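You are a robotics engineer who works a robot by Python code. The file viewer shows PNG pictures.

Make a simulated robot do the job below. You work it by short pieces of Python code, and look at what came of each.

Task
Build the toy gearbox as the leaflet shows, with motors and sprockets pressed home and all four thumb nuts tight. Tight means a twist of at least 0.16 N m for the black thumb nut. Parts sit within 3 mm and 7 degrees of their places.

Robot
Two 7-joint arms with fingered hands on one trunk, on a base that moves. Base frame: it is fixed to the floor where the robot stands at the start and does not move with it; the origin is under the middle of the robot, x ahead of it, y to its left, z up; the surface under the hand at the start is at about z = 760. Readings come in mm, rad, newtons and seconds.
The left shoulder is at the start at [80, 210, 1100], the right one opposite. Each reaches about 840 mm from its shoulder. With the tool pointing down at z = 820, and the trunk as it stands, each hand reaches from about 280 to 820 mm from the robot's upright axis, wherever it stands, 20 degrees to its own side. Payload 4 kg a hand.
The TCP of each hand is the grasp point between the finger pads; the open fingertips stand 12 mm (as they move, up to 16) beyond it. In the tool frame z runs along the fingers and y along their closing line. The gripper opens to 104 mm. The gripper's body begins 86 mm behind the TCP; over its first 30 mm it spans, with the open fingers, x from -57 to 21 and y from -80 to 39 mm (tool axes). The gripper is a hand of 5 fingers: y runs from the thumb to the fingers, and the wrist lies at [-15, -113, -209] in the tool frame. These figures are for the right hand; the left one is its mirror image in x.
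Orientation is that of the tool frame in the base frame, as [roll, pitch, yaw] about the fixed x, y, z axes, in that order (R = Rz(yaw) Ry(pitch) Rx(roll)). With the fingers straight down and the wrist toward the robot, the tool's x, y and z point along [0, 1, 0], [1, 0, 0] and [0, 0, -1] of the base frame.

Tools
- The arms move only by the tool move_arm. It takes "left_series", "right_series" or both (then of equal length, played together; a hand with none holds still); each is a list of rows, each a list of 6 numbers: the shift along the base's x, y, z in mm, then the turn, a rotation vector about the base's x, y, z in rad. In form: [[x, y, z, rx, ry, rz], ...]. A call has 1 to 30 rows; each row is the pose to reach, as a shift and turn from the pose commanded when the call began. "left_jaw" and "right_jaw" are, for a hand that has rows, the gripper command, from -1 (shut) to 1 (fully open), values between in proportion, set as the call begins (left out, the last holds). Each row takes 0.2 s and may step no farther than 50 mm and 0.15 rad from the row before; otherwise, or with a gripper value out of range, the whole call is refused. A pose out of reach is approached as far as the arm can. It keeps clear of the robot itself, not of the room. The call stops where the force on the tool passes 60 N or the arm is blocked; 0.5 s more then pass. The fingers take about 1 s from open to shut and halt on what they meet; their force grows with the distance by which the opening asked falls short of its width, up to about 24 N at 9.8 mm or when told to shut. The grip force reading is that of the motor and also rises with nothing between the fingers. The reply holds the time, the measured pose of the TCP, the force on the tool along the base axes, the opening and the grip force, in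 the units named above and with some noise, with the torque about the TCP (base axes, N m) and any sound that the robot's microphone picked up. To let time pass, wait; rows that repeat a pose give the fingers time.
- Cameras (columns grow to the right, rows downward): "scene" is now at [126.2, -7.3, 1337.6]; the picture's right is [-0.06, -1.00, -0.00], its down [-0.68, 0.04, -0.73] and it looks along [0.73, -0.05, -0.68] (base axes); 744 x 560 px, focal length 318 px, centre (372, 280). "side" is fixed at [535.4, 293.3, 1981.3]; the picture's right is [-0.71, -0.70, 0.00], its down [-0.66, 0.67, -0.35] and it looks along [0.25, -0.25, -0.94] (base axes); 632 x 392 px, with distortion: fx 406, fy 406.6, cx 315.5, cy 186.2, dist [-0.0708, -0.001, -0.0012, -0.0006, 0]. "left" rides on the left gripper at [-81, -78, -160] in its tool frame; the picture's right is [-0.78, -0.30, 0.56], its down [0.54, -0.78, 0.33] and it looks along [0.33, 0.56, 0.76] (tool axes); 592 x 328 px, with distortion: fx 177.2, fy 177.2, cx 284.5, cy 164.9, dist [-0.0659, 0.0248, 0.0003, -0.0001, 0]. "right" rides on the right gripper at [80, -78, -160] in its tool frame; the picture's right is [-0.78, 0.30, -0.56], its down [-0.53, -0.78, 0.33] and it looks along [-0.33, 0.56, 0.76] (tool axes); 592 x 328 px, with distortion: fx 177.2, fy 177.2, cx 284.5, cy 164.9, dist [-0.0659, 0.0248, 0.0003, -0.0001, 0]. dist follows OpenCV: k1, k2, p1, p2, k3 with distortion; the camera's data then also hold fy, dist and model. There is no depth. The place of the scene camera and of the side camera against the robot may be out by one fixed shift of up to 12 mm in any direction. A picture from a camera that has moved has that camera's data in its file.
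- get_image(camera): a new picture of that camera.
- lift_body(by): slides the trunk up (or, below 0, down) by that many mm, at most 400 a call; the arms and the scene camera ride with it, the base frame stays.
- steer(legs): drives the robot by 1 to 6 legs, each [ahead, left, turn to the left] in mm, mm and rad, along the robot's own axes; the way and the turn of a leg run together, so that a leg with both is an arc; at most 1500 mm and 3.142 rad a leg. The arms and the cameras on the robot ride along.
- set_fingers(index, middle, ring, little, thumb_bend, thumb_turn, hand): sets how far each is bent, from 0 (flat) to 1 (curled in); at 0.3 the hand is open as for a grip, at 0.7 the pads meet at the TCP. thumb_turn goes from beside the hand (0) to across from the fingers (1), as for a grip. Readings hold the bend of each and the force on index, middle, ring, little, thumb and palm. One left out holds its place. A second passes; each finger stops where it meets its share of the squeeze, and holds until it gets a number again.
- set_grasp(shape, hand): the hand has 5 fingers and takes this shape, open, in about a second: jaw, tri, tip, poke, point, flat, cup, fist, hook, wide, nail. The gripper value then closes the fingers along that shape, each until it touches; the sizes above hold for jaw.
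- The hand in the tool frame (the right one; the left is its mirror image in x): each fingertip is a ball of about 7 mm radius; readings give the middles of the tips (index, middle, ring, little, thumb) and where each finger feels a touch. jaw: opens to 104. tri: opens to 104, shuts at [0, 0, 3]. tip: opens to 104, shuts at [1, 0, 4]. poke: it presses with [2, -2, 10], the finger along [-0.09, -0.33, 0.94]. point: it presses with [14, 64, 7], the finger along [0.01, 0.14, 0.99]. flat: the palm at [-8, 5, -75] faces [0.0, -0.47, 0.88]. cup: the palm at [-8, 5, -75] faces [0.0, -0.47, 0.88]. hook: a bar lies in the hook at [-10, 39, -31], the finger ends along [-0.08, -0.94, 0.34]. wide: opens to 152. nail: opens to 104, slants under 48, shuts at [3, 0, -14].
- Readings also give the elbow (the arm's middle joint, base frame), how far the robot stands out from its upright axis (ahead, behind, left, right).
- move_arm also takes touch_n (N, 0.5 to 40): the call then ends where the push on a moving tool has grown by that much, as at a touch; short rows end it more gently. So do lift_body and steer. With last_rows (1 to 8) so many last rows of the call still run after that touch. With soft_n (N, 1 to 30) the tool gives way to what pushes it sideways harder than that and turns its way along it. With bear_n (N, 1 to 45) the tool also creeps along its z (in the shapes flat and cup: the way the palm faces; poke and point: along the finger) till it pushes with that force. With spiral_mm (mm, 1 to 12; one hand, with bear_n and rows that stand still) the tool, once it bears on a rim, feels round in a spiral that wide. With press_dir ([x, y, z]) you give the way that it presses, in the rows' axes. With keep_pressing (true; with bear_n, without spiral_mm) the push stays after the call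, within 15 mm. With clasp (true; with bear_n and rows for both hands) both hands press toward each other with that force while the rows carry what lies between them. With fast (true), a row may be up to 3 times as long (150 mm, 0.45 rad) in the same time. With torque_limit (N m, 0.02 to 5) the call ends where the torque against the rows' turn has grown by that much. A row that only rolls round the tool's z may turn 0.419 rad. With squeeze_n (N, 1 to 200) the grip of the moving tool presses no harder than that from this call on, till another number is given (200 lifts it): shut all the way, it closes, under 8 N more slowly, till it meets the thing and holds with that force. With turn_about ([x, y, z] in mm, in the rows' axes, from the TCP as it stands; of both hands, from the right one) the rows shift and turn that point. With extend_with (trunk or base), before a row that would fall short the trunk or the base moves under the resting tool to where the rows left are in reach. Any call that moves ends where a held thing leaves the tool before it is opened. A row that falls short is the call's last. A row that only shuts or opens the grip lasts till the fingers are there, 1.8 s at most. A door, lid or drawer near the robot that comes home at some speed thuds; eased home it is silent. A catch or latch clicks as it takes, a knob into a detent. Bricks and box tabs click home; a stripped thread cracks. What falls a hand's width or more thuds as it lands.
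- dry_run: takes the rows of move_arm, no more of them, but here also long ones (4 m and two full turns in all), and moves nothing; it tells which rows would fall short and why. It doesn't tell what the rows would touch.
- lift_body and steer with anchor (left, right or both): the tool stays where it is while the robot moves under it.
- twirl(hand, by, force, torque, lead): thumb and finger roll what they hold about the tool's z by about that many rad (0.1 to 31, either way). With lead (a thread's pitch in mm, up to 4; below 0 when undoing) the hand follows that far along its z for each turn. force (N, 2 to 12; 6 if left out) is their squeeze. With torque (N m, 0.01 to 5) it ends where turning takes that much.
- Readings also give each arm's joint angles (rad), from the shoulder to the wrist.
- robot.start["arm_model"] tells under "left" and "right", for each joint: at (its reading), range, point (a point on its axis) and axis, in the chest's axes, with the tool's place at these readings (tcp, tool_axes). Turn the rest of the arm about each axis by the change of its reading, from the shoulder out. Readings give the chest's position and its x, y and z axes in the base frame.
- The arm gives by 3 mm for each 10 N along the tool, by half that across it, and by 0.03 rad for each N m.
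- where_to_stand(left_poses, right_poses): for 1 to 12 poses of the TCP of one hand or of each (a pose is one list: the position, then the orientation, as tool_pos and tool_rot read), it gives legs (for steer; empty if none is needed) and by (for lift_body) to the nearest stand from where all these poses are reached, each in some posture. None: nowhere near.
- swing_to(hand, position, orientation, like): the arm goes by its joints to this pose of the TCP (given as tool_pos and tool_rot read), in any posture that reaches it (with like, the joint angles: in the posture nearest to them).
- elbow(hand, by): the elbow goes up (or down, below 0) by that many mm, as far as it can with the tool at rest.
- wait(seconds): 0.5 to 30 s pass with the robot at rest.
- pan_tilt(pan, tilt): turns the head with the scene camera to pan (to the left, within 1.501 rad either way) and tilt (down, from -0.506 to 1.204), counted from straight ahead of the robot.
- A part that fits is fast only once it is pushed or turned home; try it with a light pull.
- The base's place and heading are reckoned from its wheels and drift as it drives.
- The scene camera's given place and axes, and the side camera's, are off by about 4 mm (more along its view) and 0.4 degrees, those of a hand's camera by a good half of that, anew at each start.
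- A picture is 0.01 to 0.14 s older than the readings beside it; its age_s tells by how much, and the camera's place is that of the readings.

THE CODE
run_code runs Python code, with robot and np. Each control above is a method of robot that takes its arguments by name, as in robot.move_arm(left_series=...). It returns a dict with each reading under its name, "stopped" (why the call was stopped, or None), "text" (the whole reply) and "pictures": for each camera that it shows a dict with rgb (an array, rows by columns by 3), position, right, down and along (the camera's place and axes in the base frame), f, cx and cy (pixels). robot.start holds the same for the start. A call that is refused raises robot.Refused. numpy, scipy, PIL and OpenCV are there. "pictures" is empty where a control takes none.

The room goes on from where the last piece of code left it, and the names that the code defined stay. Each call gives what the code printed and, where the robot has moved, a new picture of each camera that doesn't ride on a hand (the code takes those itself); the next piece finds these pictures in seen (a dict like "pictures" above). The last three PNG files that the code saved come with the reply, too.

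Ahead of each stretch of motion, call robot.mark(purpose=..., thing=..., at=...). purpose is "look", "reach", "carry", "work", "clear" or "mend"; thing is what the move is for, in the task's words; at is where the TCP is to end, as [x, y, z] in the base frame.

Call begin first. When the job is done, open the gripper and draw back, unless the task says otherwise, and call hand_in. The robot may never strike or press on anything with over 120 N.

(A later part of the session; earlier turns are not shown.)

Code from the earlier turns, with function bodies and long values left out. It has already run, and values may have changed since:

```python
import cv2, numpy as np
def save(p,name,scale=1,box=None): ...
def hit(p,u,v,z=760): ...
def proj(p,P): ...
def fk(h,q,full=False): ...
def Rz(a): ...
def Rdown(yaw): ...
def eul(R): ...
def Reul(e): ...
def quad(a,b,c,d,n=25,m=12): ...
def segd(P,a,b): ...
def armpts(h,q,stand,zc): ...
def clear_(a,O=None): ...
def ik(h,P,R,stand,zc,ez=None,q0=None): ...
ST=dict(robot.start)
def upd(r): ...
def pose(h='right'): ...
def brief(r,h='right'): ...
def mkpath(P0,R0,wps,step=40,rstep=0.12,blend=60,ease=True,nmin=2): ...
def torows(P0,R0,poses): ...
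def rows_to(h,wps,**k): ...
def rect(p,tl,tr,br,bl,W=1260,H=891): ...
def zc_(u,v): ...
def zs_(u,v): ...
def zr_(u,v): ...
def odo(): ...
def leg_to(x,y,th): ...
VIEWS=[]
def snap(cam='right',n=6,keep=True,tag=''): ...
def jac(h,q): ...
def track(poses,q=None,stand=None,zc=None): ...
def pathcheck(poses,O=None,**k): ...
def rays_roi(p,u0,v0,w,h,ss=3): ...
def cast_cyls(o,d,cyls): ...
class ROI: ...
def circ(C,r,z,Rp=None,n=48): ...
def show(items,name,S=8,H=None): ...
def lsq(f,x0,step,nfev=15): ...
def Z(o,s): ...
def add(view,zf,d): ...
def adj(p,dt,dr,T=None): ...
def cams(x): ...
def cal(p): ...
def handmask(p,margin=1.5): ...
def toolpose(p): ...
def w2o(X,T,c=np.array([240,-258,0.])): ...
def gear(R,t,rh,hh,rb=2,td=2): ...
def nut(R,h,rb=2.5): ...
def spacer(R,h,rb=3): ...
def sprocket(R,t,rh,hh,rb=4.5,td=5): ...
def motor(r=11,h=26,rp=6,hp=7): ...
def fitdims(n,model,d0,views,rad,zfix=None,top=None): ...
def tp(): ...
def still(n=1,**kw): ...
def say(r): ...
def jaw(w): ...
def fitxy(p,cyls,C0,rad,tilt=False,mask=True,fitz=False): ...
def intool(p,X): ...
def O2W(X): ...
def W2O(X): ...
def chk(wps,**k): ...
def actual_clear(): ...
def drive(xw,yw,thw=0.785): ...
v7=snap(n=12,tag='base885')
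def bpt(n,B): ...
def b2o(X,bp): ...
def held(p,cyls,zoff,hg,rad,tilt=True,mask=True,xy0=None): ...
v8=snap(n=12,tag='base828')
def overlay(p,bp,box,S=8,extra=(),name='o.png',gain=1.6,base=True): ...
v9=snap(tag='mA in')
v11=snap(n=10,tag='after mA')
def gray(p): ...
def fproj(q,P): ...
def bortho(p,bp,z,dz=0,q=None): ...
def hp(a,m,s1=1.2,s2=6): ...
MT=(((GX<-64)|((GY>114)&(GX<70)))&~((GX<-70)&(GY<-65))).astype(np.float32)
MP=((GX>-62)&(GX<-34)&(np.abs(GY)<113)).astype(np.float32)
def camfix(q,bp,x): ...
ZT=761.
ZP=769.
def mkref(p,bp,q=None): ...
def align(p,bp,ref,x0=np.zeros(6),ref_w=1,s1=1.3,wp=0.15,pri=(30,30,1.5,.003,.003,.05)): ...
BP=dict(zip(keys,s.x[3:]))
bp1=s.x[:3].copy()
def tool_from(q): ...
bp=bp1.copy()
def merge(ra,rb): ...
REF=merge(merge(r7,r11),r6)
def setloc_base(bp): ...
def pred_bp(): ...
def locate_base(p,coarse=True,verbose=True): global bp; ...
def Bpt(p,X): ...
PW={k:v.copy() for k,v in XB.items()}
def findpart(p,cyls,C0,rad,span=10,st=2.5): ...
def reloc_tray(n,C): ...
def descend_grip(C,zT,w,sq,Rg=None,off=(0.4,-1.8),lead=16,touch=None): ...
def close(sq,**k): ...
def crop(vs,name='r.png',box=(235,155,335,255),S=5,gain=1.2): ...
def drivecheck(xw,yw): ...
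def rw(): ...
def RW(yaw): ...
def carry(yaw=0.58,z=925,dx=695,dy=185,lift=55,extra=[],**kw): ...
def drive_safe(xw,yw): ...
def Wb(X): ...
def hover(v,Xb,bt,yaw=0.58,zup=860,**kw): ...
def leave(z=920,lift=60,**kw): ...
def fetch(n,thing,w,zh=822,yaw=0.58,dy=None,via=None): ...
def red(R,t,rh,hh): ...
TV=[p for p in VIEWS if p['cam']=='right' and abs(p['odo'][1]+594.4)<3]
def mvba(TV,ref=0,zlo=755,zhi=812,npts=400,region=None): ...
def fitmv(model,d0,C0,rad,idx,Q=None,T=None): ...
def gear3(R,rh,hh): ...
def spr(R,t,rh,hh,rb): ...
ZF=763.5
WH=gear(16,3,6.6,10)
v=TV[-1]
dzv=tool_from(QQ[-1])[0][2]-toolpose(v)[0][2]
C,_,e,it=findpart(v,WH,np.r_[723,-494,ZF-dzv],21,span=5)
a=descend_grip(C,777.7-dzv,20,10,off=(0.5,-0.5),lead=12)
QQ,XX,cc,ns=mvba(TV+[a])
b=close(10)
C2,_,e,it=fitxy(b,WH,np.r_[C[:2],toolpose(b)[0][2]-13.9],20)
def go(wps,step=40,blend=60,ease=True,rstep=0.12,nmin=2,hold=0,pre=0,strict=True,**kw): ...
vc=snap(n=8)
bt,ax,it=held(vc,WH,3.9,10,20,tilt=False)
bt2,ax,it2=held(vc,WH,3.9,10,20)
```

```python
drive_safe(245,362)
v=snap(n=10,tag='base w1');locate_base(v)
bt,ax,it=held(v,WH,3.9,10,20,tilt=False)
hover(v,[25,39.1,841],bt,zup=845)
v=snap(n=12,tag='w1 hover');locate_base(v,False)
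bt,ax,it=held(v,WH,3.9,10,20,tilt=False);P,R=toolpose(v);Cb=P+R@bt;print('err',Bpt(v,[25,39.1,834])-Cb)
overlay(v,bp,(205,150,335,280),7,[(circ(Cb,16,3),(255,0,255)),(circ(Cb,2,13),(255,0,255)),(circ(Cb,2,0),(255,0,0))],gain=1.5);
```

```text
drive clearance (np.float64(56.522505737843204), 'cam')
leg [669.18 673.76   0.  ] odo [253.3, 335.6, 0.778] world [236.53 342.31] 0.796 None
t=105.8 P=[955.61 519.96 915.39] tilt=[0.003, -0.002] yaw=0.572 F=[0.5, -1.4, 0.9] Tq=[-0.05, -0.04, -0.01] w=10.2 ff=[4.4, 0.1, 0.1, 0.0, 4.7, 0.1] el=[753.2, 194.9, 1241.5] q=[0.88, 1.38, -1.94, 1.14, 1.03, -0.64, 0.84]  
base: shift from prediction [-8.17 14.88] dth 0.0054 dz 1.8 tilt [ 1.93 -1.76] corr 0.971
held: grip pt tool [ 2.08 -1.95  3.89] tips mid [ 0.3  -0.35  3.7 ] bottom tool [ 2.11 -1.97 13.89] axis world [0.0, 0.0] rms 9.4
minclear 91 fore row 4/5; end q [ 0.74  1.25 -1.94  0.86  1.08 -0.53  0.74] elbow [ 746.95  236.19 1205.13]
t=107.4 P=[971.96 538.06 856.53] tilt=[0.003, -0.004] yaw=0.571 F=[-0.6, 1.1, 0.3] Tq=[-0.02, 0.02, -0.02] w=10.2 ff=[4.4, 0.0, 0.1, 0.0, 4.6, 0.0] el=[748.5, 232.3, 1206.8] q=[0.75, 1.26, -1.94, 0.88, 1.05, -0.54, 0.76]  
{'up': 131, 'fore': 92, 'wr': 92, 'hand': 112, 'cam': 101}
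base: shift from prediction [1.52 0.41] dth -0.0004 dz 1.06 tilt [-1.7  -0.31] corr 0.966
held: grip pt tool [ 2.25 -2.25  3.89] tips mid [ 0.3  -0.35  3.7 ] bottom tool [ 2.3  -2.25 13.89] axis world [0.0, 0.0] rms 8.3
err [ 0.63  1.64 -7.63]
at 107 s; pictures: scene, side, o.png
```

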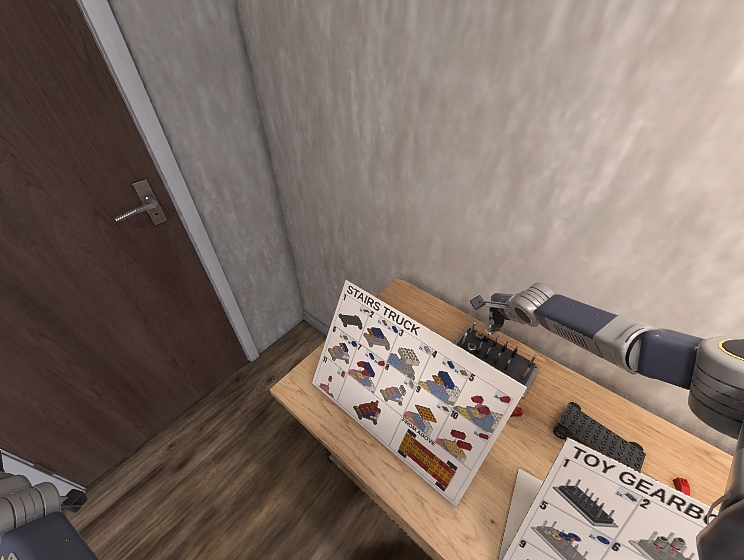

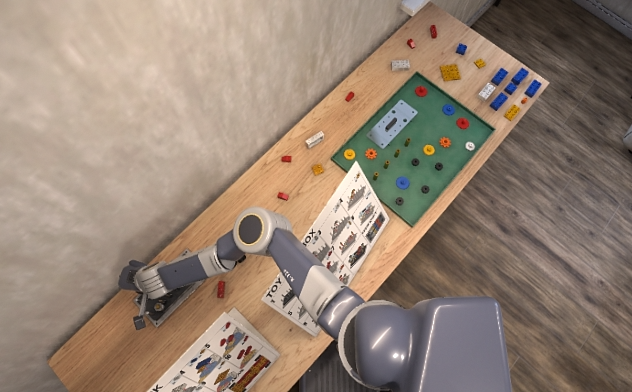

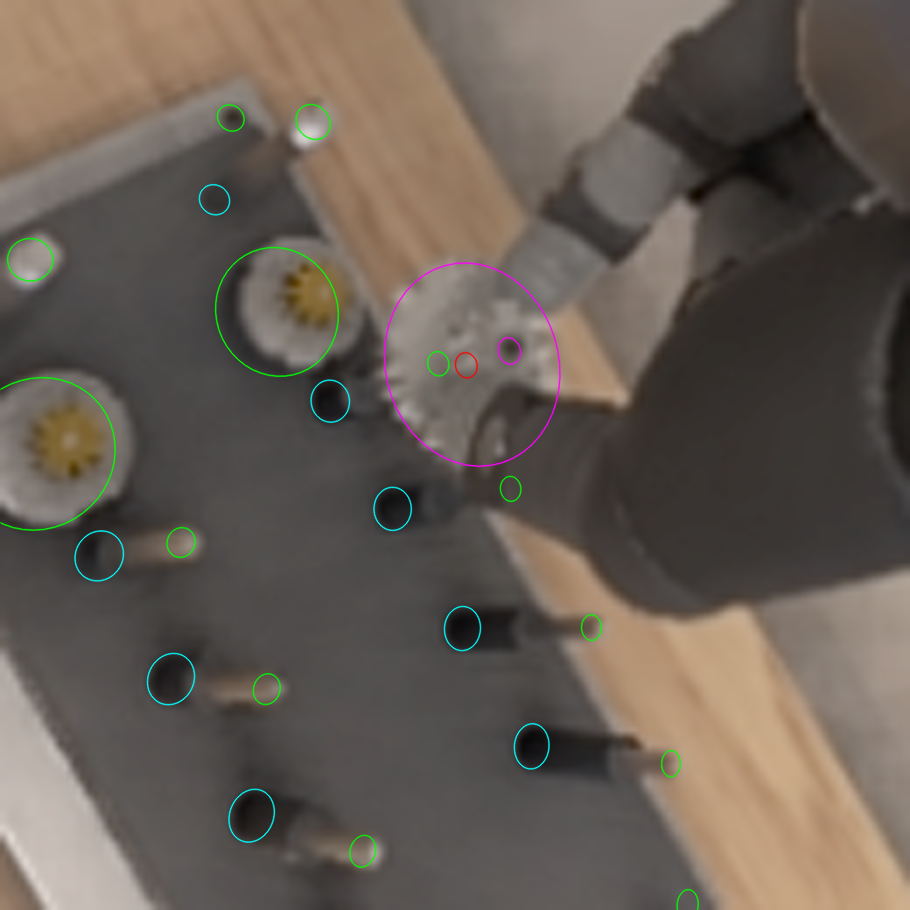

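```python
bt_=bt+np.array([-0.4,0.4,0.9]);P,R=toolpose(v);d=Bpt(v,[25,39.1,838])-(P+R@bt_);print(d)
rows=[list(np.r_[d*[1,1,0.5],0,0,0]),list(np.r_[d,0,0,0])]+[list(np.r_[d-[0,0,k],0,0,0]) for k in np.arange(1.5,12.1,1.5)]
r=say(robot.move_arm(right_series=[list(map(float,x)) for x in rows],touch_n=2))
v=snap(n=10,tag='w1 try');locate_base(v,False)
bt,ax,it=held(v,WH,3.9,10,20,tilt=False);P,R=toolpose(v);Cb=P+R@bt;print('err',Bpt(v,[25,39.1,834])-Cb)
overlay(v,bp,(205,150,335,280),7,[(circ(Cb,16,3),(255,0,255)),(circ(Cb,2,13),(255,0,255)),(circ(Cb,2,0),(255,0,0))],gain=1.5);
```

```text
[ 0.08  1.77 -2.73]
t=109.5 P=[972.22 540.03 849.43] tilt=[0.003, -0.003] yaw=0.571 F=[0.0, -0.8, 1.0] Tq=[-0.02, 0.04, 0.0] w=6.5 ff=[4.4, 0.0, 0.0, 0.1, 5.8, 0.0] el=[746.0, 239.3, 1199.6] q=[0.73, 1.24, -1.94, 0.85, 1.06, -0.52, 0.75] STOP:stopped in row 8 (right hand): the force on the tool changed by as much as was asked; the commanded pose now lies on the row's line, as far along as the tool got stopped in row 8 (right hand): the force on the tool changed by as much as was asked; the commanded pose now lies on the row's line, as far along as the tool got
base: shift from prediction [-0.47 -0.32] dth 0.0001 dz 0.99 tilt [-0.6  -0.52] corr 0.968
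held: grip pt tool [ 2.32 -2.5   3.89] tips mid [-0.05 -0.3   4.4 ] bottom tool [ 2.36 -2.51 13.89] axis world [0.0, 0.0] rms 8.8
err [ 0.13 -0.6  -0.57]
at 109 s; pictures: scene, side, o.png
```

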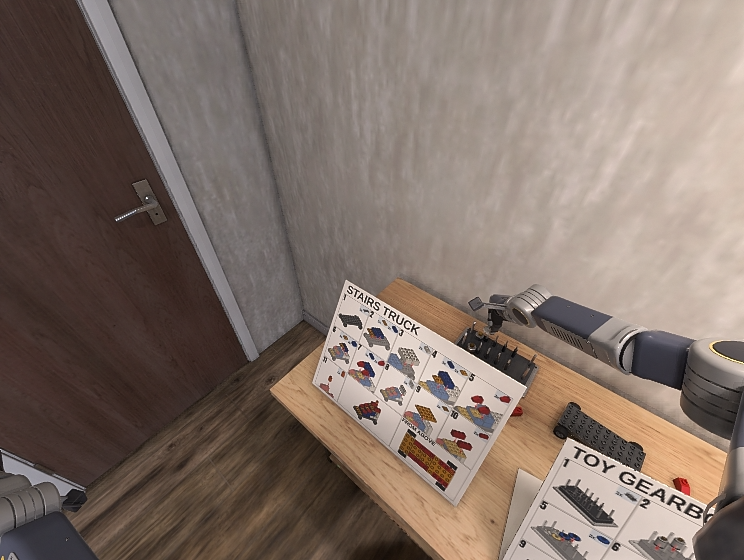

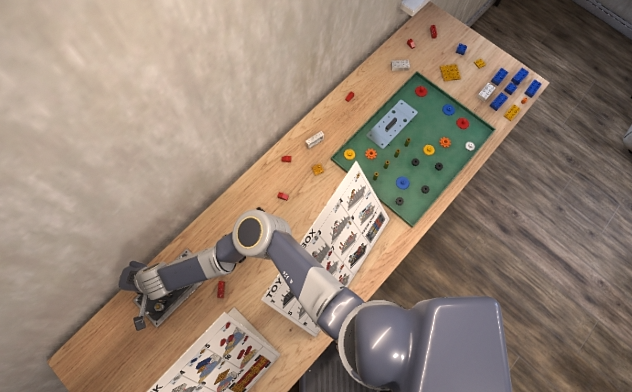

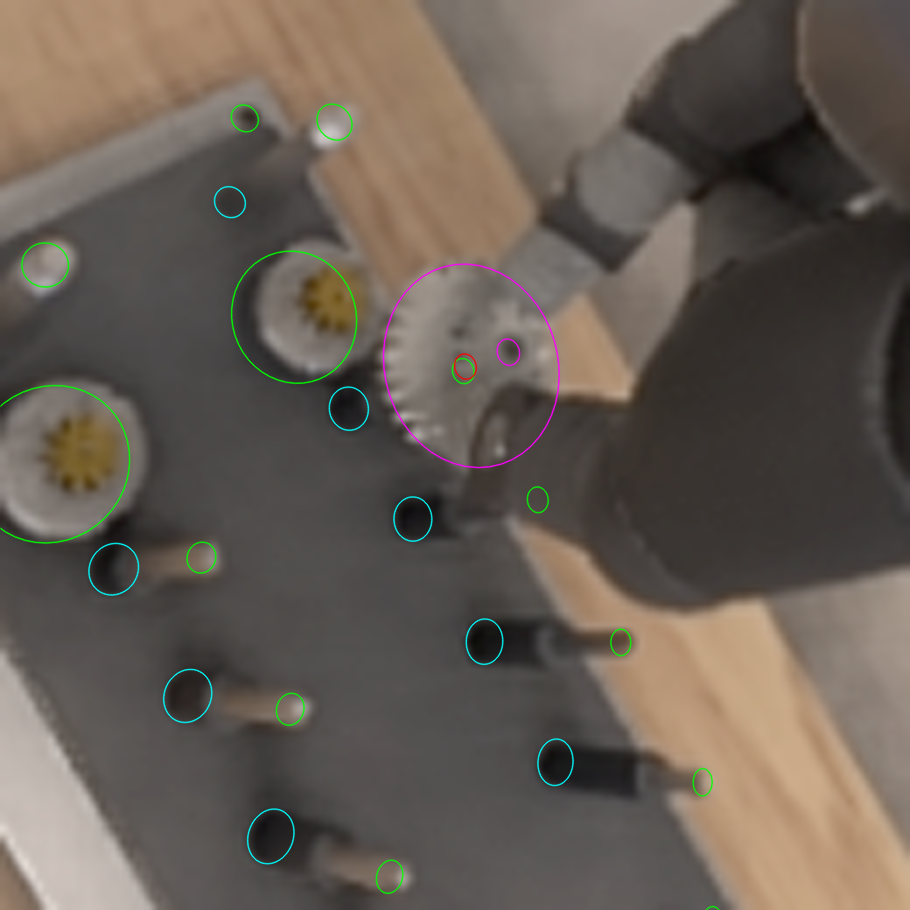

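```python
robot.mark(purpose='work',thing='white gear',at=list(tp()[0]-[0,0,32]))
r=say(still(3,bear_n=3,spiral_mm=2.5))
def look(Xb,cyl,hg,Rg,zoff=3.9,box=(205,140,335,270),S=6,tag=''):
    v=snap(n=10,tag=tag);locate_base(v,False)
    bt,ax,it=held(v,cyl,zoff,hg,Rg+4,tilt=False);P,R=toolpose(v);Cb=P+R@bt;print('target - part',Bpt(v,Xb)-Cb);H=max(c[4] for c in cyl)
    overlay(v,bp,box,S,[(circ(Cb,Rg,cyl[0][4]),(255,0,255)),(circ(Cb,2,H),(255,0,255)),(circ(Cb,2,0),(255,0,0))],gain=1.5);return v,bt
v,bt=look([25,39.1,802],WH,10,16);print(ST['right_fingertips'])
```

```text
t=116.6 P=[973.15 539.28 817.01] tilt=[0.001, -0.004] yaw=0.571 F=[-0.5, -1.1, 0.0] Tq=[-0.01, -0.01, -0.01] w=8.6 ff=[8.8, 0.0, 0.1, 0.0, 10.2, 0.1] el=[737.9, 247.5, 1179.9] q=[0.69, 1.16, -1.92, 0.74, 1.05, -0.47, 0.7] STOP:stopped in row 3 (right hand): it sank and bears again, or is held from two sides; the commanded pose is now the measured one the right tool went since the first touch: [0.1, -0.9, -30.5] | stopped in row 3 (right hand): it sank and bears again, or is held from two sides; the commanded pose is now the measured one
base: shift from prediction [0.94 0.44] dth -0.0001 dz 0.12 tilt [-0.95  1.77] corr 0.956
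held: grip pt tool [ 0.73 -1.56  3.9 ] tips mid [-0.35 -0.05  3.65] bottom tool [ 0.77 -1.54 13.9 ] axis world [0.0, 0.0] rms 8.1
target - part [-1.47  1.39 -1.08]
[[1.2, 11.7, 4.3], [-8.6, -2.3, -58.2], [-24.8, -4.4, -65.3], [-37.2, -5.8, -69.7], [-1.9, -11.8, 3.0]]
at 117 s; pictures: scene, side, o.png
```

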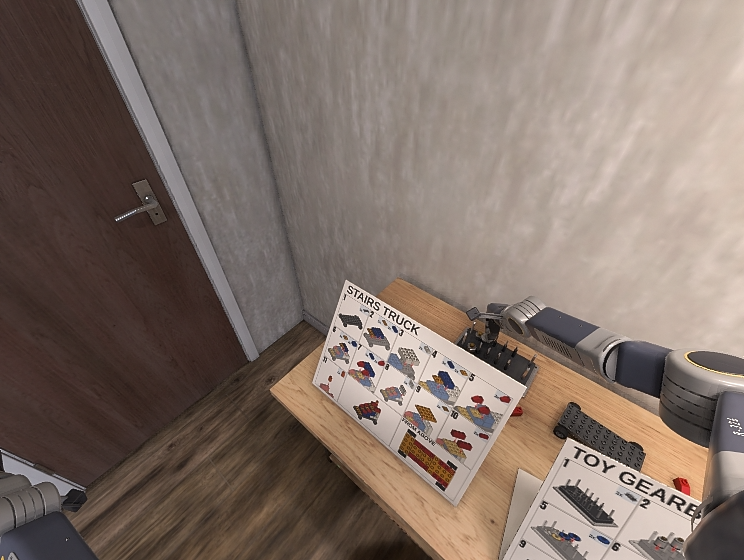

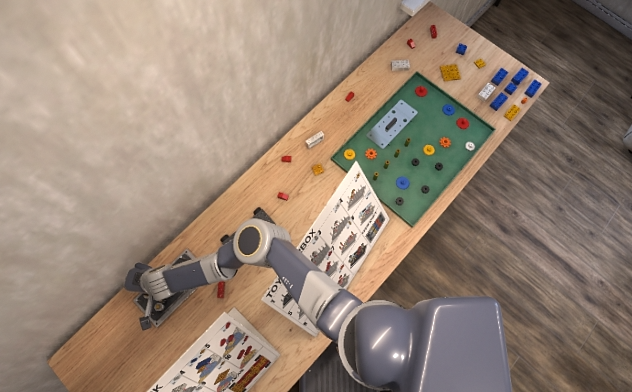

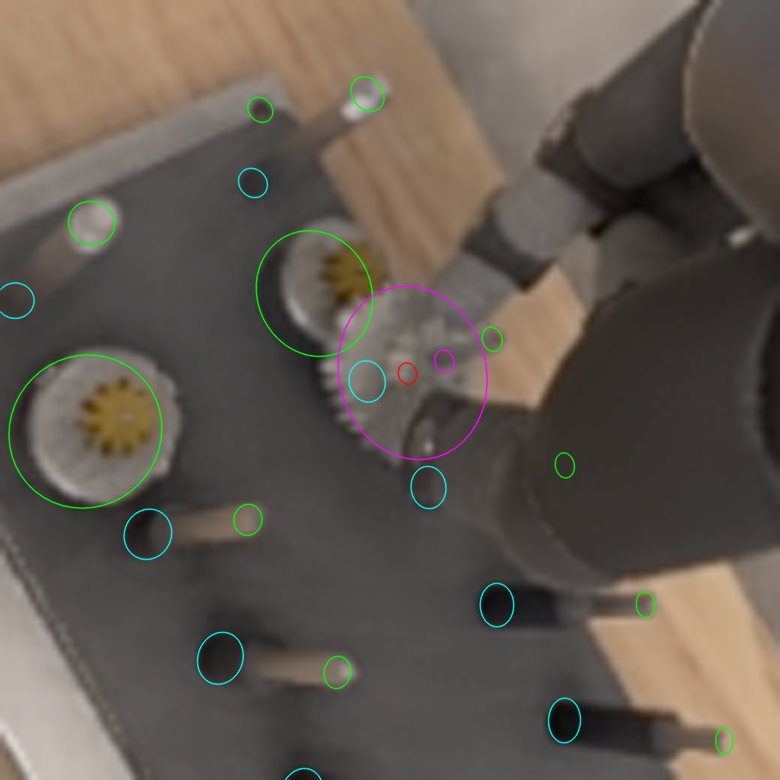

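```python
def release(w,thing,**k):
    P,R=tp();robot.mark(purpose='clear',thing=thing,at=[P[0]-20,P[1],915])
    say(still(1,right_jaw=jaw(w)));vr=snap(n=8,tag='released');leave(**k);print(actual_clear())
    v=snap(n=10,tag='left');locate_base(v);return vr,v
def fit_onpin(v,Xb,cyl,z0,rad):
    if 'bp' not in v: locate_base(v,False)
    X=Bpt(v,[Xb[0],Xb[1],z0]);roi=ROI(cal(v),X+[0,0,4],rad,mask=handmask(v,1));cy=cyl+[(0,0,2,0,835.5-z0,[],40)]
    mk=lambda z:[c for c in cyl]+[(0,0,2,0,835.5-z,[],40)]
    zs=np.arange(z0-8,z0+8.1,1.0);es=[np.sqrt(np.mean(roi.resid(mk(z),X+[0,0,z-z0])**2)) for z in zs];z=zs[int(np.argmin(es))]
    x,e=lsq(lambda x:roi.resid(mk(x[0]),X+[0,0,x[0]-z0]),[z],.3);print('on pin z',x,round(e,1));return (roi,mk(x[0]),X+[0,0,x[0]-z0],None)
vr,v=release(20,'white gear')
show([fit_onpin(p,[25,39.1],WH,802,21) for p in(vr,v)],'f.png',H=200);overlay(v,bp,(170,160,320,310),6,gain=1.3);
```

```text
t=117.7 P=[973.44 539.36 817.16] tilt=[0.002, -0.004] yaw=0.571 F=[0.1, -0.3, -0.2] Tq=[0.02, 0.01, 0.02] w=22.0 ff=[0.0, 0.1, 0.0, 0.0, 0.1, 0.0] el=[737.9, 247.5, 1179.9] q=[0.69, 1.16, -1.92, 0.74, 1.05, -0.47, 0.7]  
t=119.3 P=[949.05 510.21 920.37] tilt=[0.003, -0.003] yaw=0.572 F=[-0.5, 0.2, 0.1] Tq=[-0.01, 0.0, 0.03] w=21.0 ff=[0.1, 0.1, 0.0, 0.1, 0.0, 0.1] el=[750.8, 177.2, 1236.2] q=[0.93, 1.38, -1.9, 1.21, 0.98, -0.68, 0.84]  
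{'up': 162, 'fore': 117, 'wr': 100, 'hand': 119, 'cam': 90}
base: shift from prediction [-1.82 -1.14] dth 0.0007 dz 0.83 tilt [ 0.15 -0.45] corr 0.953
base: shift from prediction [1.78 1.08] dth -0.0007 dz 0.11 tilt [-0.51  1.79] corr 0.956
on pin z [804.02] 11.0
on pin z [804.99] 14.6
at 119 s; pictures: scene, side, f.png, o.png
```

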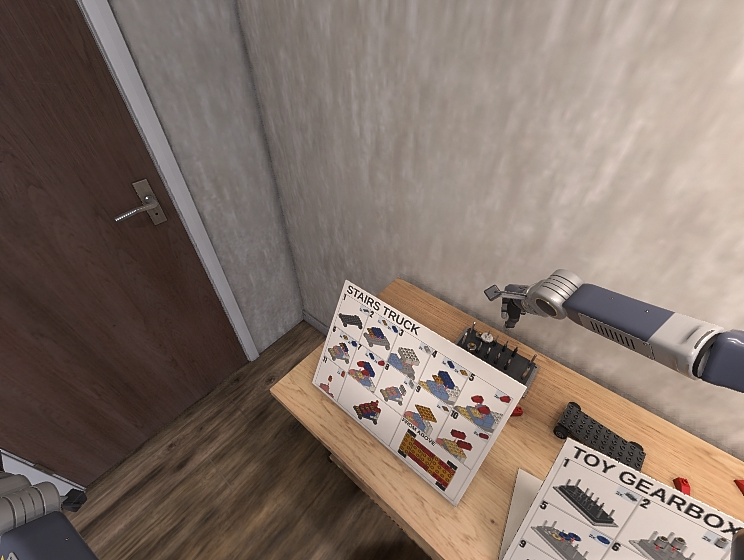

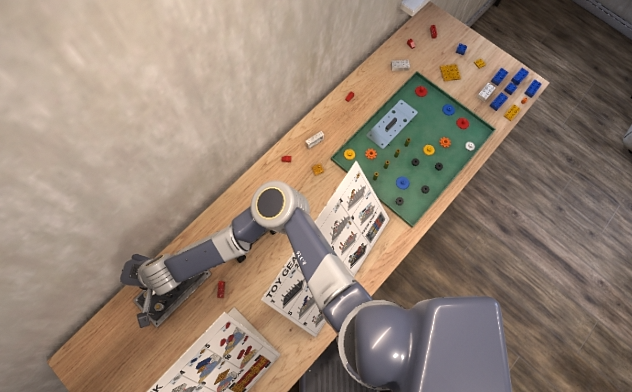

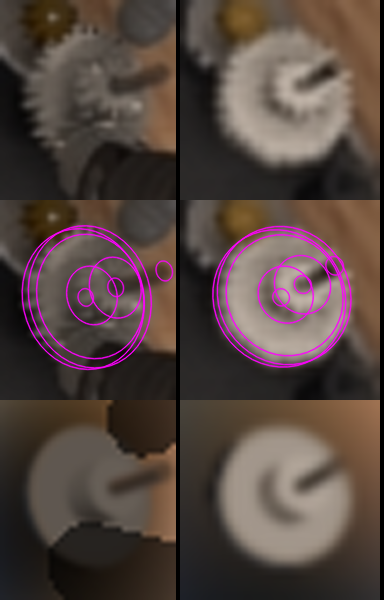

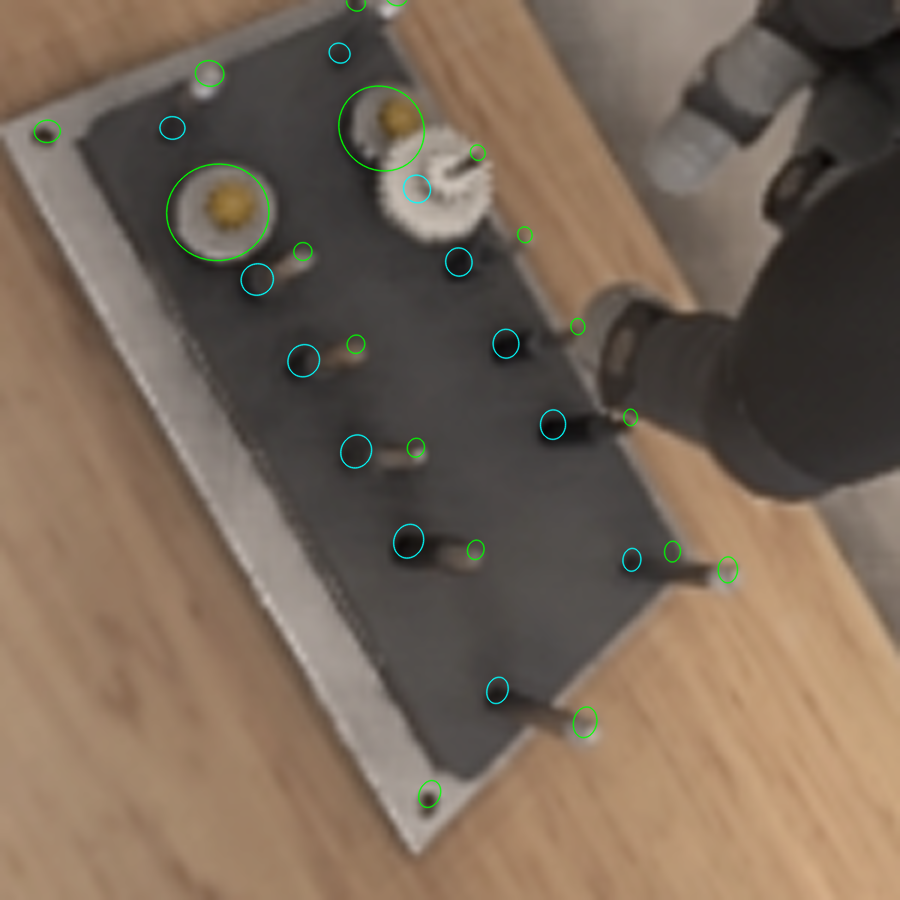

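```python
vL=v;vR=vr
BVs=[p for p in VIEWS if p['cam']=='right' and p['odo'][1]>300]
for p in (v7,v8,v9,v11): locate_base(p,True,False) if False else None
def setb(p,b0):
    x,c=align(p,b0,REF);p['bp']=np.r_[b0[:2]+x[:2],b0[2]+x[5]];p['bx']=np.r_[0,0,x[2],x[3],x[4],0]
for p in (v7,v8): setb(p,bp1)
cand=[p for p in BVs if 'bp' in p and toolpose(p)[0][2]<890];print([(p['tag'],round(toolpose(p)[0][2])) for p in cand])
items=[]
for sx in(-1,1):
  for i in range(4):
    out=[]
    for p in cand:
        if p['tag'] not in('base885','base828','mA in','mB hover2','w1 hover'): continue
        X=Bpt(p,[25*sx,BP['y%d'%i],791]);uv=proj(cal(p),[X+[0,0,z] for z in(0,20,44)]);hm=handmask(p,3)
        if any(not(2<u<590 and 2<w<325) or hm[int(w),int(u)]==0 for u,w in uv): continue
        if p['tag']=='w1 hover' and sx==1 and i<2: continue
        roi=ROI(cal(p),X+[0,0,20],17,mask=hm);mk=lambda x:[(0,0,4.2,0,x[0],[],10),(0,0,2,0,44,[],20)]
        zs=np.arange(6,38,1.);z=zs[np.argmin([np.sum(roi.resid(mk([z]),X)**2) for z in zs])];x,e=lsq(lambda x:roi.resid(mk(x),X),[z],.4);out.append(round(x[0],1))
    print(sx,i,out)
for p in cand:
    if p['tag'] in('w1 hover','w1 try','released'):
        for sx in(1,-1):
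            X=Bpt(p,[25*sx,59.1,791]);roi=ROI(cal(p),X+[0,0,10],15,mask=handmask(p,1));mk=lambda x:[(0,0,12,0,x[0],[],10),(0,0,6.3,x[0],x[1],[1.2],20)]
            x,e=lsq(lambda x:roi.resid(mk(x),X),[9,15],.3);print(p['tag'],sx,x,round(e,1));items.append((roi,mk(x),X,None))
show(items,'f.png',H=170)
```

```text
[('base885', 884), ('base828', 829), ('mA in', 801), ('mB hover', 825), ('mB hover2', 825), ('mB in', 801), ('mB in2', 801), ('', 801), ('', 808), ('w1 hover', 857), ('w1 try', 849), ('', 817), ('released', 817)]
-1 0 [np.float64(14.1), np.float64(15.0), np.float64(20.0), np.float64(19.0)]
-1 1 [np.float64(19.0), np.float64(20.5), np.float64(20.0), np.float64(18.1)]
-1 2 [np.float64(22.4), np.float64(25.0), np.float64(24.3), np.float64(23.8)]
-1 3 [np.float64(29.4), np.float64(30.0), np.float64(29.8), np.float64(29.0)]
1 0 []
1 1 []
1 2 []
1 3 [np.float64(30.0), np.float64(28.6), np.float64(28.9)]
w1 hover 1 [10.12 17.57] 10.4
w1 hover -1 [10.19 18.44] 8.7
w1 try 1 [ 8.95 15.22] 13.4
w1 try -1 [ 9.37 17.71] 8.9
released 1 [ 9.43 17.51] 13.6
released -1 [ 9.96 18.75] 8.6
at 119 s; pictures: f.png
```

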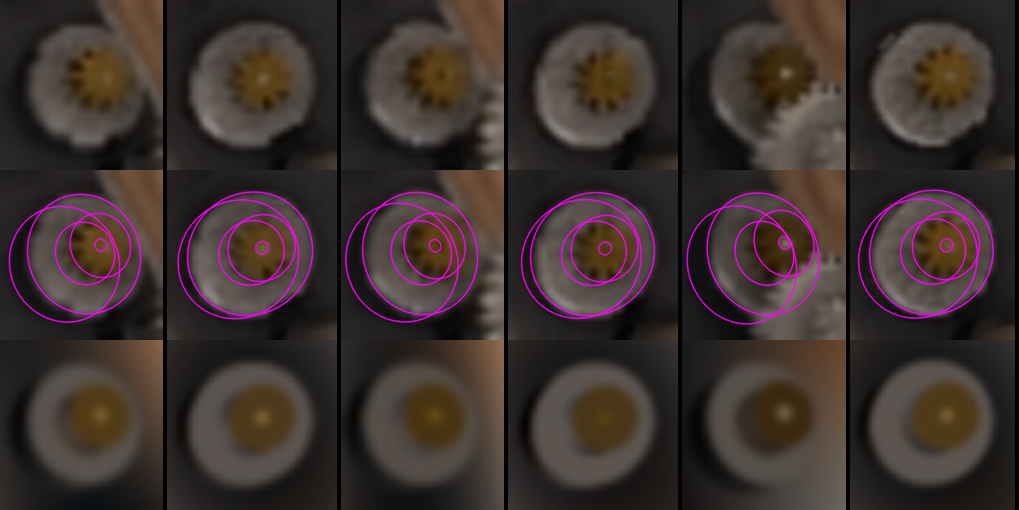

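```python
BP.update(zpin=835);ZC=[804.5,810,815,820.5]
bp=vL['bp'];setloc_base(bp)
import inspect
def locate_base(p,coarse=True,verbose=True,keep=True):
    global bp
    b=pred_bp()
    if coarse:
        a,m=bortho(p,b,ZT);a2,m2=bortho(p,b,ZP)
        Ar=hp(REF['a'],REF['m']*MT,1.5);Br=hp(REF['b'],REF['mb']*MP,1.5);A=np.clip(hp(a,m,1.5),-.04,.04);B=hp(a2,m2,1.5);W=30
        pad=lambda z:np.pad(z,W).astype(np.float32)
        cc=cv2.matchTemplate(pad(A),Ar.astype(np.float32),cv2.TM_CCORR)+0.03*cv2.matchTemplate(pad(B),Br.astype(np.float32),cv2.TM_CCORR)
        i,j=np.unravel_index(cc.argmax(),cc.shape);b[:2]+=(Rz(b[2])@[i-W,j-W,0])[:2]
    x,c=align(p,b,REF)
    b2=np.r_[b[:2]+x[:2],b[2]+x[5]];p['bp']=b2;p['bx']=np.r_[0,0,x[2],x[3],x[4],0]
    if verbose: print('base: shift',(b2-pred_bp())[:2],'dth',round((b2-pred_bp())[2],4),'dz',round(x[2],2),'tilt',x[3:5]*1000,'corr',round(c,3))
    assert c>0.7,'base not found'
    if keep: bp=b2;setloc_base(b2)
    return c
v=fetch('w2','white gear',26,zh=812,yaw=1.0)
C,_,e,it=findpart(v,WH,np.r_[W2O(PW['w2'])[:2],ZF],21,span=14);print(C,e,W2O(PW['w2']))
save(v,'r.png',4,(170,130,370,300));show([it],'f.png',H=200);vw2=v
```

```text
drive clearance (np.float64(56.73762840628085), 'cam')
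leg [-691.59 -682.05    0.  ] odo [237.1, -629.2, 0.775] world [ 239.65 -632.84] 0.788 None
t=124.5 P=[ 928.93 -454.92  919.21] tilt=[0.004, -0.005] yaw=0.570 F=[-0.2, -0.2, 0.4] Tq=[0.03, 0.0, 0.01] w=21.0 ff=[0.0, 0.0, 0.0, 0.1, 0.1, 0.1] el=[727.5, -787.0, 1243.0] q=[0.93, 1.39, -1.92, 1.21, 0.99, -0.68, 0.85]  
minclear 333 cam row 0/12; end q [ 1.19  0.9  -2.45  1.89 -0.11 -0.94  1.37] elbow [ 657.61 -830.5  1117.64]
t=128.0 P=[ 575.97 -473.73  811.03] tilt=[-0.004, 0.004] yaw=0.988 F=[-0.5, -0.4, 0.0] Tq=[0.01, 0.02, -0.01] w=25.4 ff=[0.0, 0.0, 0.0, 0.0, 0.0, 0.1] el=[656.7, -831.7, 1116.6] q=[1.17, 0.9, -2.44, 1.9, -0.11, -0.95, 1.38]  
[ 574.19 -492.04  763.5 ] 9.995238657926205 [ 576.55 -474.63  783.08]
at 128 s; pictures: scene, side, r.png, f.png
```

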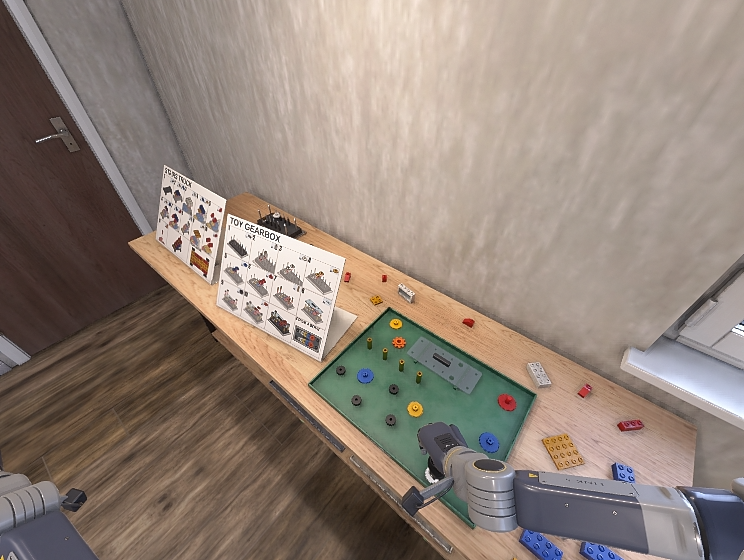

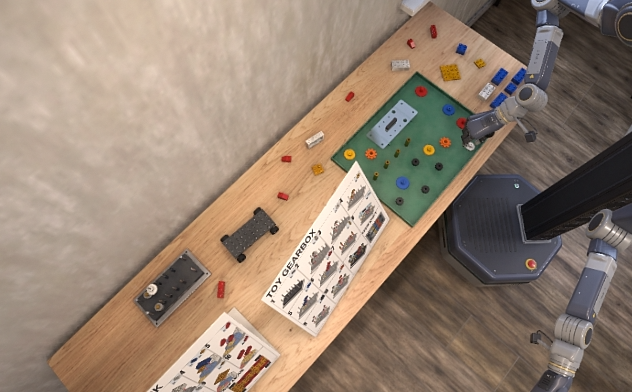

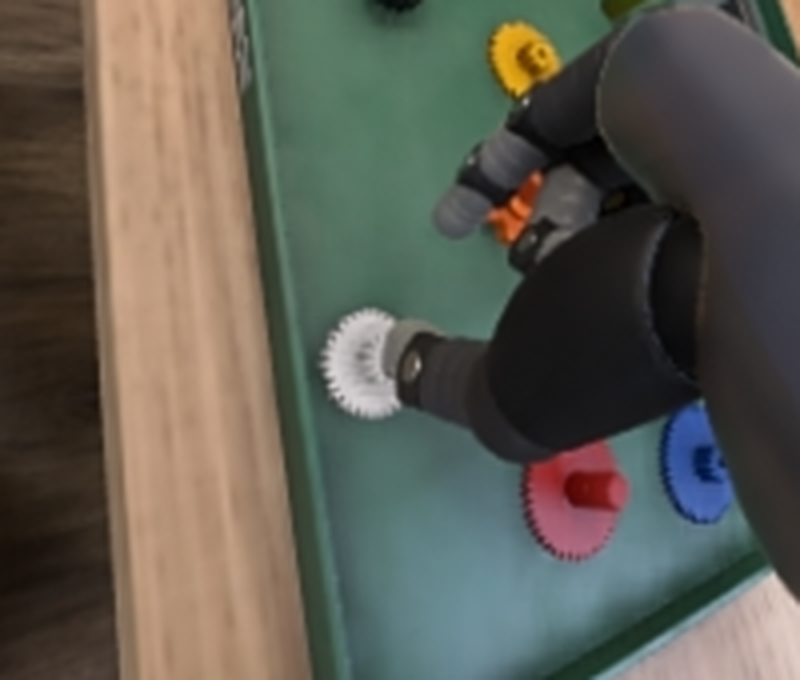

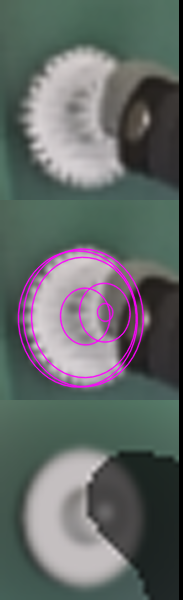

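```python
reloc_tray('w2',C);z4=Z((170,130),4);print('wall top',hit(cal(v),*z4(303,365),774),hit(cal(v),*z4(303,365),777))
Rg=RW(1.05);off=np.array([1.2,-0.8,0]);G=np.r_[C[:2]-(Rg@off)[:2],782]
say(go([(G+[0,0,12],Rg),(G,Rg)],step=14,blend=8,right_jaw=jaw(17)))
a=snap(n=8);C2,_,e,it=fitxy(a,WH,C,20);print(C2,intool(a,C2),e,ST['right_fingertips'])
crop([a]);show([it],'f.png',H=200)
```

```text
wall top [ 549.27 -489.47  774.  ] [ 548.05 -489.53  777.  ]
t=129.5 P=[ 574.97 -491.26  783.98] tilt=[0.002, -0.002] yaw=1.037 F=[0.6, 0.1, 0.5] Tq=[0.0, 0.0, -0.02] w=14.5 ff=[0.1, 0.0, 0.0, 0.0, 0.1, 0.0] el=[652.8, -841.2, 1116.2] q=[1.23, 0.9, -2.53, 1.83, -0.2, -0.84, 1.41]  
[ 573.81 -490.63  763.5 ] [ 1.36 -0.03 20.49] 8.426259582577503 [[1.4, 11.9, 3.5], [-8.2, -4.3, -49.4], [-25.0, -6.7, -56.6], [-36.3, -8.4, -62.8], [-0.8, -11.5, 2.2]]
at 129 s; pictures: scene, side, r.png, f.png
```

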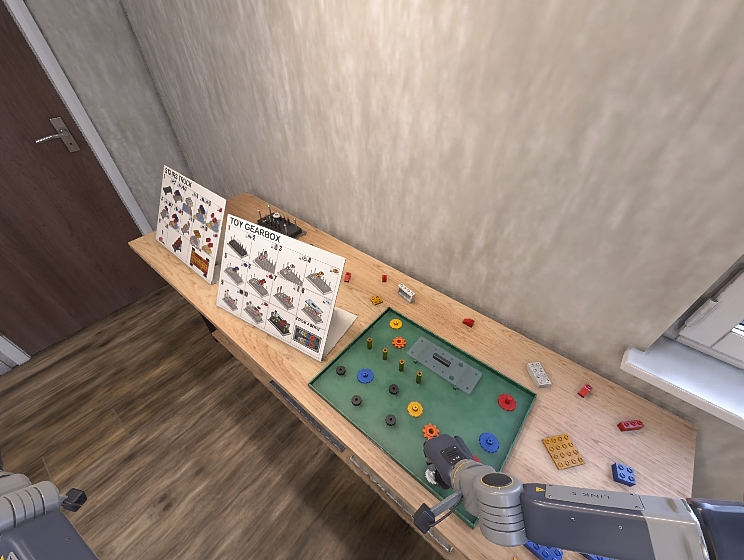

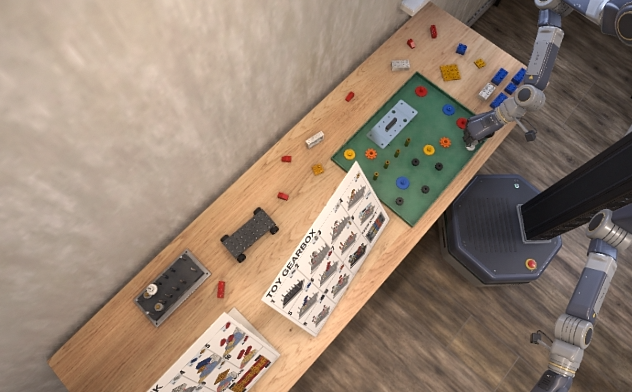

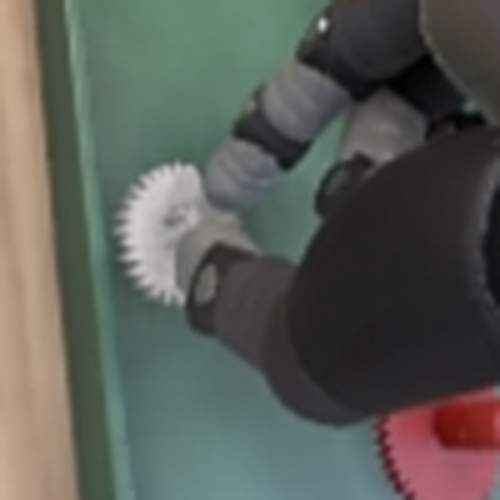

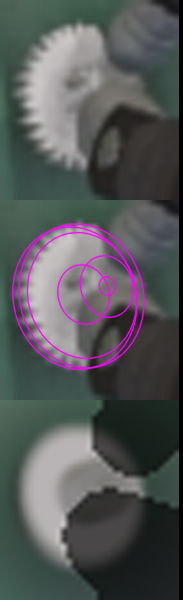

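```python
def down_touch(dist,fast=0,step=0.7,touch=1.2,dxy=(0,0),**k):
    rows=[];d=np.r_[dxy,0]
    if fast>0 or np.any(d): rows+=[list(np.r_[d*[1,1,0]-[0,0,z],0,0,0]) for z in np.linspace(0,fast,max(2,int(np.ceil(fast/4))+1))[1:]]
    rows+=[list(np.r_[d-[0,0,z],0,0,0]) for z in np.arange(fast+step,dist+.01,step)]
    return say(robot.move_arm(right_series=[list(map(float,x)) for x in rows[:30]],touch_n=touch,**k))
say(still(1,right_jaw=jaw(17.6)));print(ST['right_fingertips'])
down_touch(8.5,fast=3.5)
a=snap(n=8);C2,_,e,it=fitxy(a,WH,np.r_[C[:2],toolpose(a)[0][2]-14],20);print(C2,intool(a,C2),e,ST['right_fingertips'])
crop([a])
```

```text
t=129.9 P=[ 575.23 -491.35  783.52] tilt=[0.003, -0.003] yaw=1.037 F=[0.0, -0.1, 0.2] Tq=[-0.01, 0.02, 0.01] w=17.5 ff=[0.0, 0.0, 0.0, 0.1, 0.0, 0.0] el=[652.8, -841.2, 1116.2] q=[1.23, 0.9, -2.53, 1.83, -0.2, -0.84, 1.41]  
[[0.1, 16.8, 4.7], [-9.6, -3.6, -47.7], [-24.8, -6.7, -55.9], [-36.2, -8.1, -62.1], [0.1, -18.3, 2.8]]
t=131.7 P=[ 574.77 -491.75  777.94] tilt=[-0.0, -0.005] yaw=1.035 F=[0.4, 0.4, 1.6] Tq=[0.01, -0.01, 0.04] w=16.0 ff=[1.0, 0.1, 0.0, 0.1, 1.0, 0.0] el=[653.9, -837.9, 1112.1] q=[1.23, 0.89, -2.54, 1.81, -0.21, -0.83, 1.41] STOP:stopped in row 6 (right hand): the force on the tool changed by as much as was asked; the commanded pose now lies on the row's line, as far along as the tool got stopped in row 6 (right hand): the force on the tool changed by as much as was asked; the commanded pose now lies on the row's line, as far along as the tool got
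[ 574.19 -491.44  763.94] [ 0.7   0.04 14.  ] 9.839262080756846 [[-0.2, 15.2, 4.2], [-8.6, -3.8, -47.8], [-24.8, -6.7, -55.9], [-36.2, -8.1, -62.1], [0.5, -17.4, 2.1]]
at 132 s; pictures: scene, side, r.png
```

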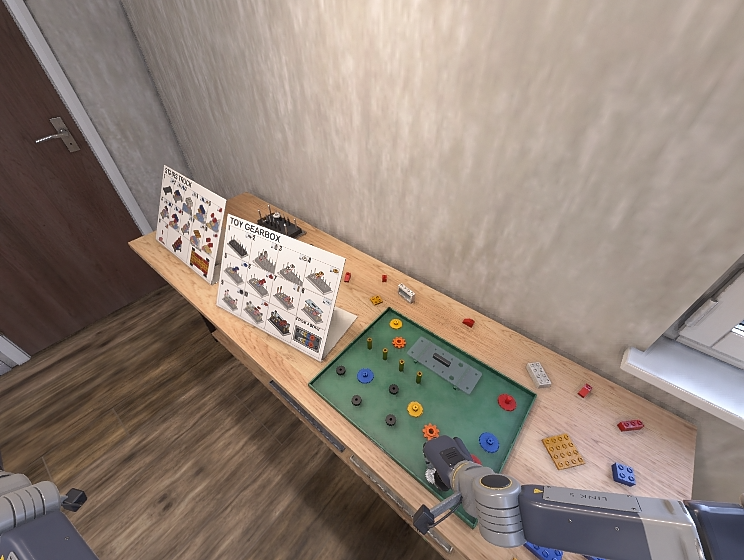

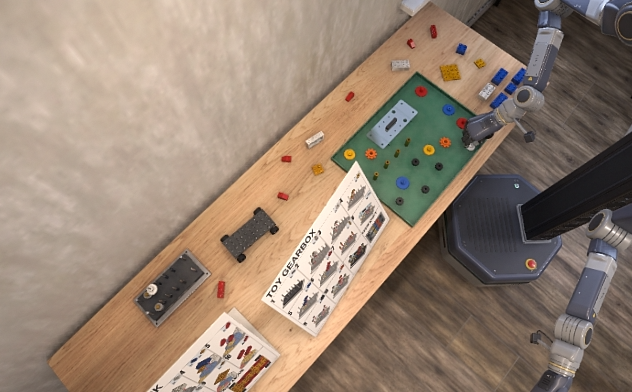

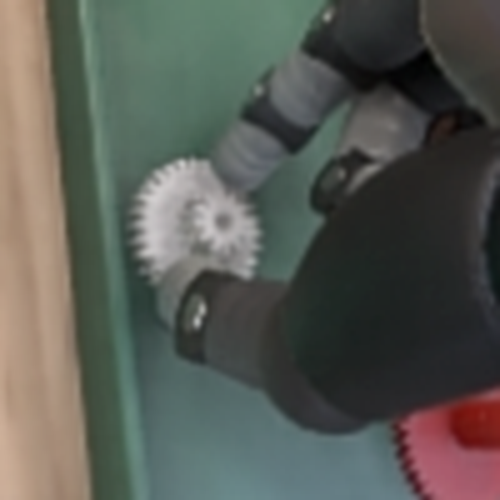

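```python
ZF=763.7
def bring(thing,Xb,cyl,hg,Rg,zoff=3.9,yaw=0.58,gap=6,ztop=835,z=915,dx=695):
    T=Wb(Xb);robot.mark(purpose='carry',thing=thing,at=list(W2O([T[0],T[1],Xb[2]+hg+zoff])))
    carry(z=z,pre=2,yaw=yaw,dx=dx);print(ST['right_fingertips'][0],ST['right_fingertips'][4]);assert min(ST['right_finger forces'][0],ST['right_finger forces'][4])>1
    drive_safe(245,T[1]-180)
    v=snap(n=8,tag='base '+thing);locate_base(v)
    bt,ax,it=held(v,cyl,zoff,hg,Rg+4,tilt=False)
    hover(v,[Xb[0],Xb[1],ztop+gap],bt,yaw=yaw,zup=846)
    return look([Xb[0],Xb[1],ztop],cyl,hg,Rg,zoff,tag=thing+' hover')
b=close(10);bw2=b
C2,_,e,it=fitxy(b,WH,np.r_[C[:2],toolpose(b)[0][2]-14],20);print(intool(b,C2))
assert ST['right_fingertips'][0][1]-ST['right_fingertips'][4][1]>21.5
v,bt=bring('white gear',[-25,39.1,ZC[0]],WH,10,16);crop([b,v],gain=1.4)
```

```text
t=132.4 P=[ 576.07 -492.45  778.5 ] tilt=[0.002, -0.003] yaw=1.036 F=[-0.5, 1.1, 3.7] Tq=[0.03, -0.01, 0.01] w=5.5 ff=[5.5, 0.0, 0.0, 0.0, 3.9, 0.0] el=[652.3, -840.6, 1116.8] q=[1.23, 0.89, -2.53, 1.81, -0.21, -0.83, 1.41]  
[1.0, 10.7, 5.3] [0.0, -15.2, 4.0]
[ 1.37 -1.82 14.  ]
minclear 315 cam row 12/13; end q [ 0.86  1.47 -2.08  1.14  1.14 -0.55  0.89] elbow [ 734.09 -763.33 1271.47]
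t=136.1 P=[ 933.49 -451.76  914.25] tilt=[0.002, 0.005] yaw=0.571 F=[0.7, -0.5, 1.3] Tq=[0.03, -0.05, 0.0] w=4.5 ff=[4.6, 0.0, 0.0, 0.1, 4.7, 0.1] el=[731.4, -771.5, 1261.9] q=[0.88, 1.45, -2.04, 1.17, 1.08, -0.58, 0.9]  
[-0.2, 12.3, 4.8] [-0.1, -13.0, 3.9]
drive clearance (np.float64(52.80091874646887), 'cam')
leg [695.88 688.44   0.  ] odo [242.7, 341.6, 0.795] world [235.26 355.38] 0.808 None
t=141.3 P=[936.51 524.35 913.97] tilt=[0.002, 0.006] yaw=0.587 F=[0.6, -0.3, -0.1] Tq=[0.05, 0.02, 0.03] w=4.4 ff=[4.6, 0.0, 0.0, 0.1, 4.7, 0.0] el=[742.4, 200.2, 1266.7] q=[0.88, 1.45, -2.04, 1.17, 1.08, -0.58, 0.9]  
base: shift [-0.08 13.  ] dth 0.0072 dz -0.27 tilt [ 0.16 -1.68] corr 0.951
held: grip pt tool [ 1.6  -1.91  3.9 ] tips mid [-0.15 -0.35  4.35] bottom tool [ 1.56 -1.96 13.9 ] axis world [0.0, 0.0] rms 11.1
minclear 45 wr row 4/5; end q [ 0.81  1.31 -2.07  1.06  0.92 -0.53  1.03] elbow [ 736.11  222.79 1223.25]
t=142.6 P=[917.72 532.67 853.54] tilt=[-0.001, 0.005] yaw=0.579 F=[0.9, 0.6, 0.0] Tq=[0.0, 0.0, 0.0] w=4.4 ff=[4.5, 0.1, 0.0, 0.0, 4.6, 0.0] el=[738.7, 215.8, 1225.1] q=[0.83, 1.31, -2.07, 1.09, 0.89, -0.53, 1.04]  
{'up': 145, 'fore': 58, 'wr': 43, 'hand': 63, 'cam': 49}
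base: shift [ 0.18 -1.17] dth -0.0002 dz -0.93 tilt [-0.31 -0.93] corr 0.94
held: grip pt tool [ 1.72 -1.6   3.91] tips mid [-0.15 -0.35  4.35] bottom tool [ 1.67 -1.61 13.91] axis world [0.0, 0.0] rms 14.0
target - part [ 0.14 -0.3  -5.61]
at 143 s; pictures: scene, side, o.png, r.png
```

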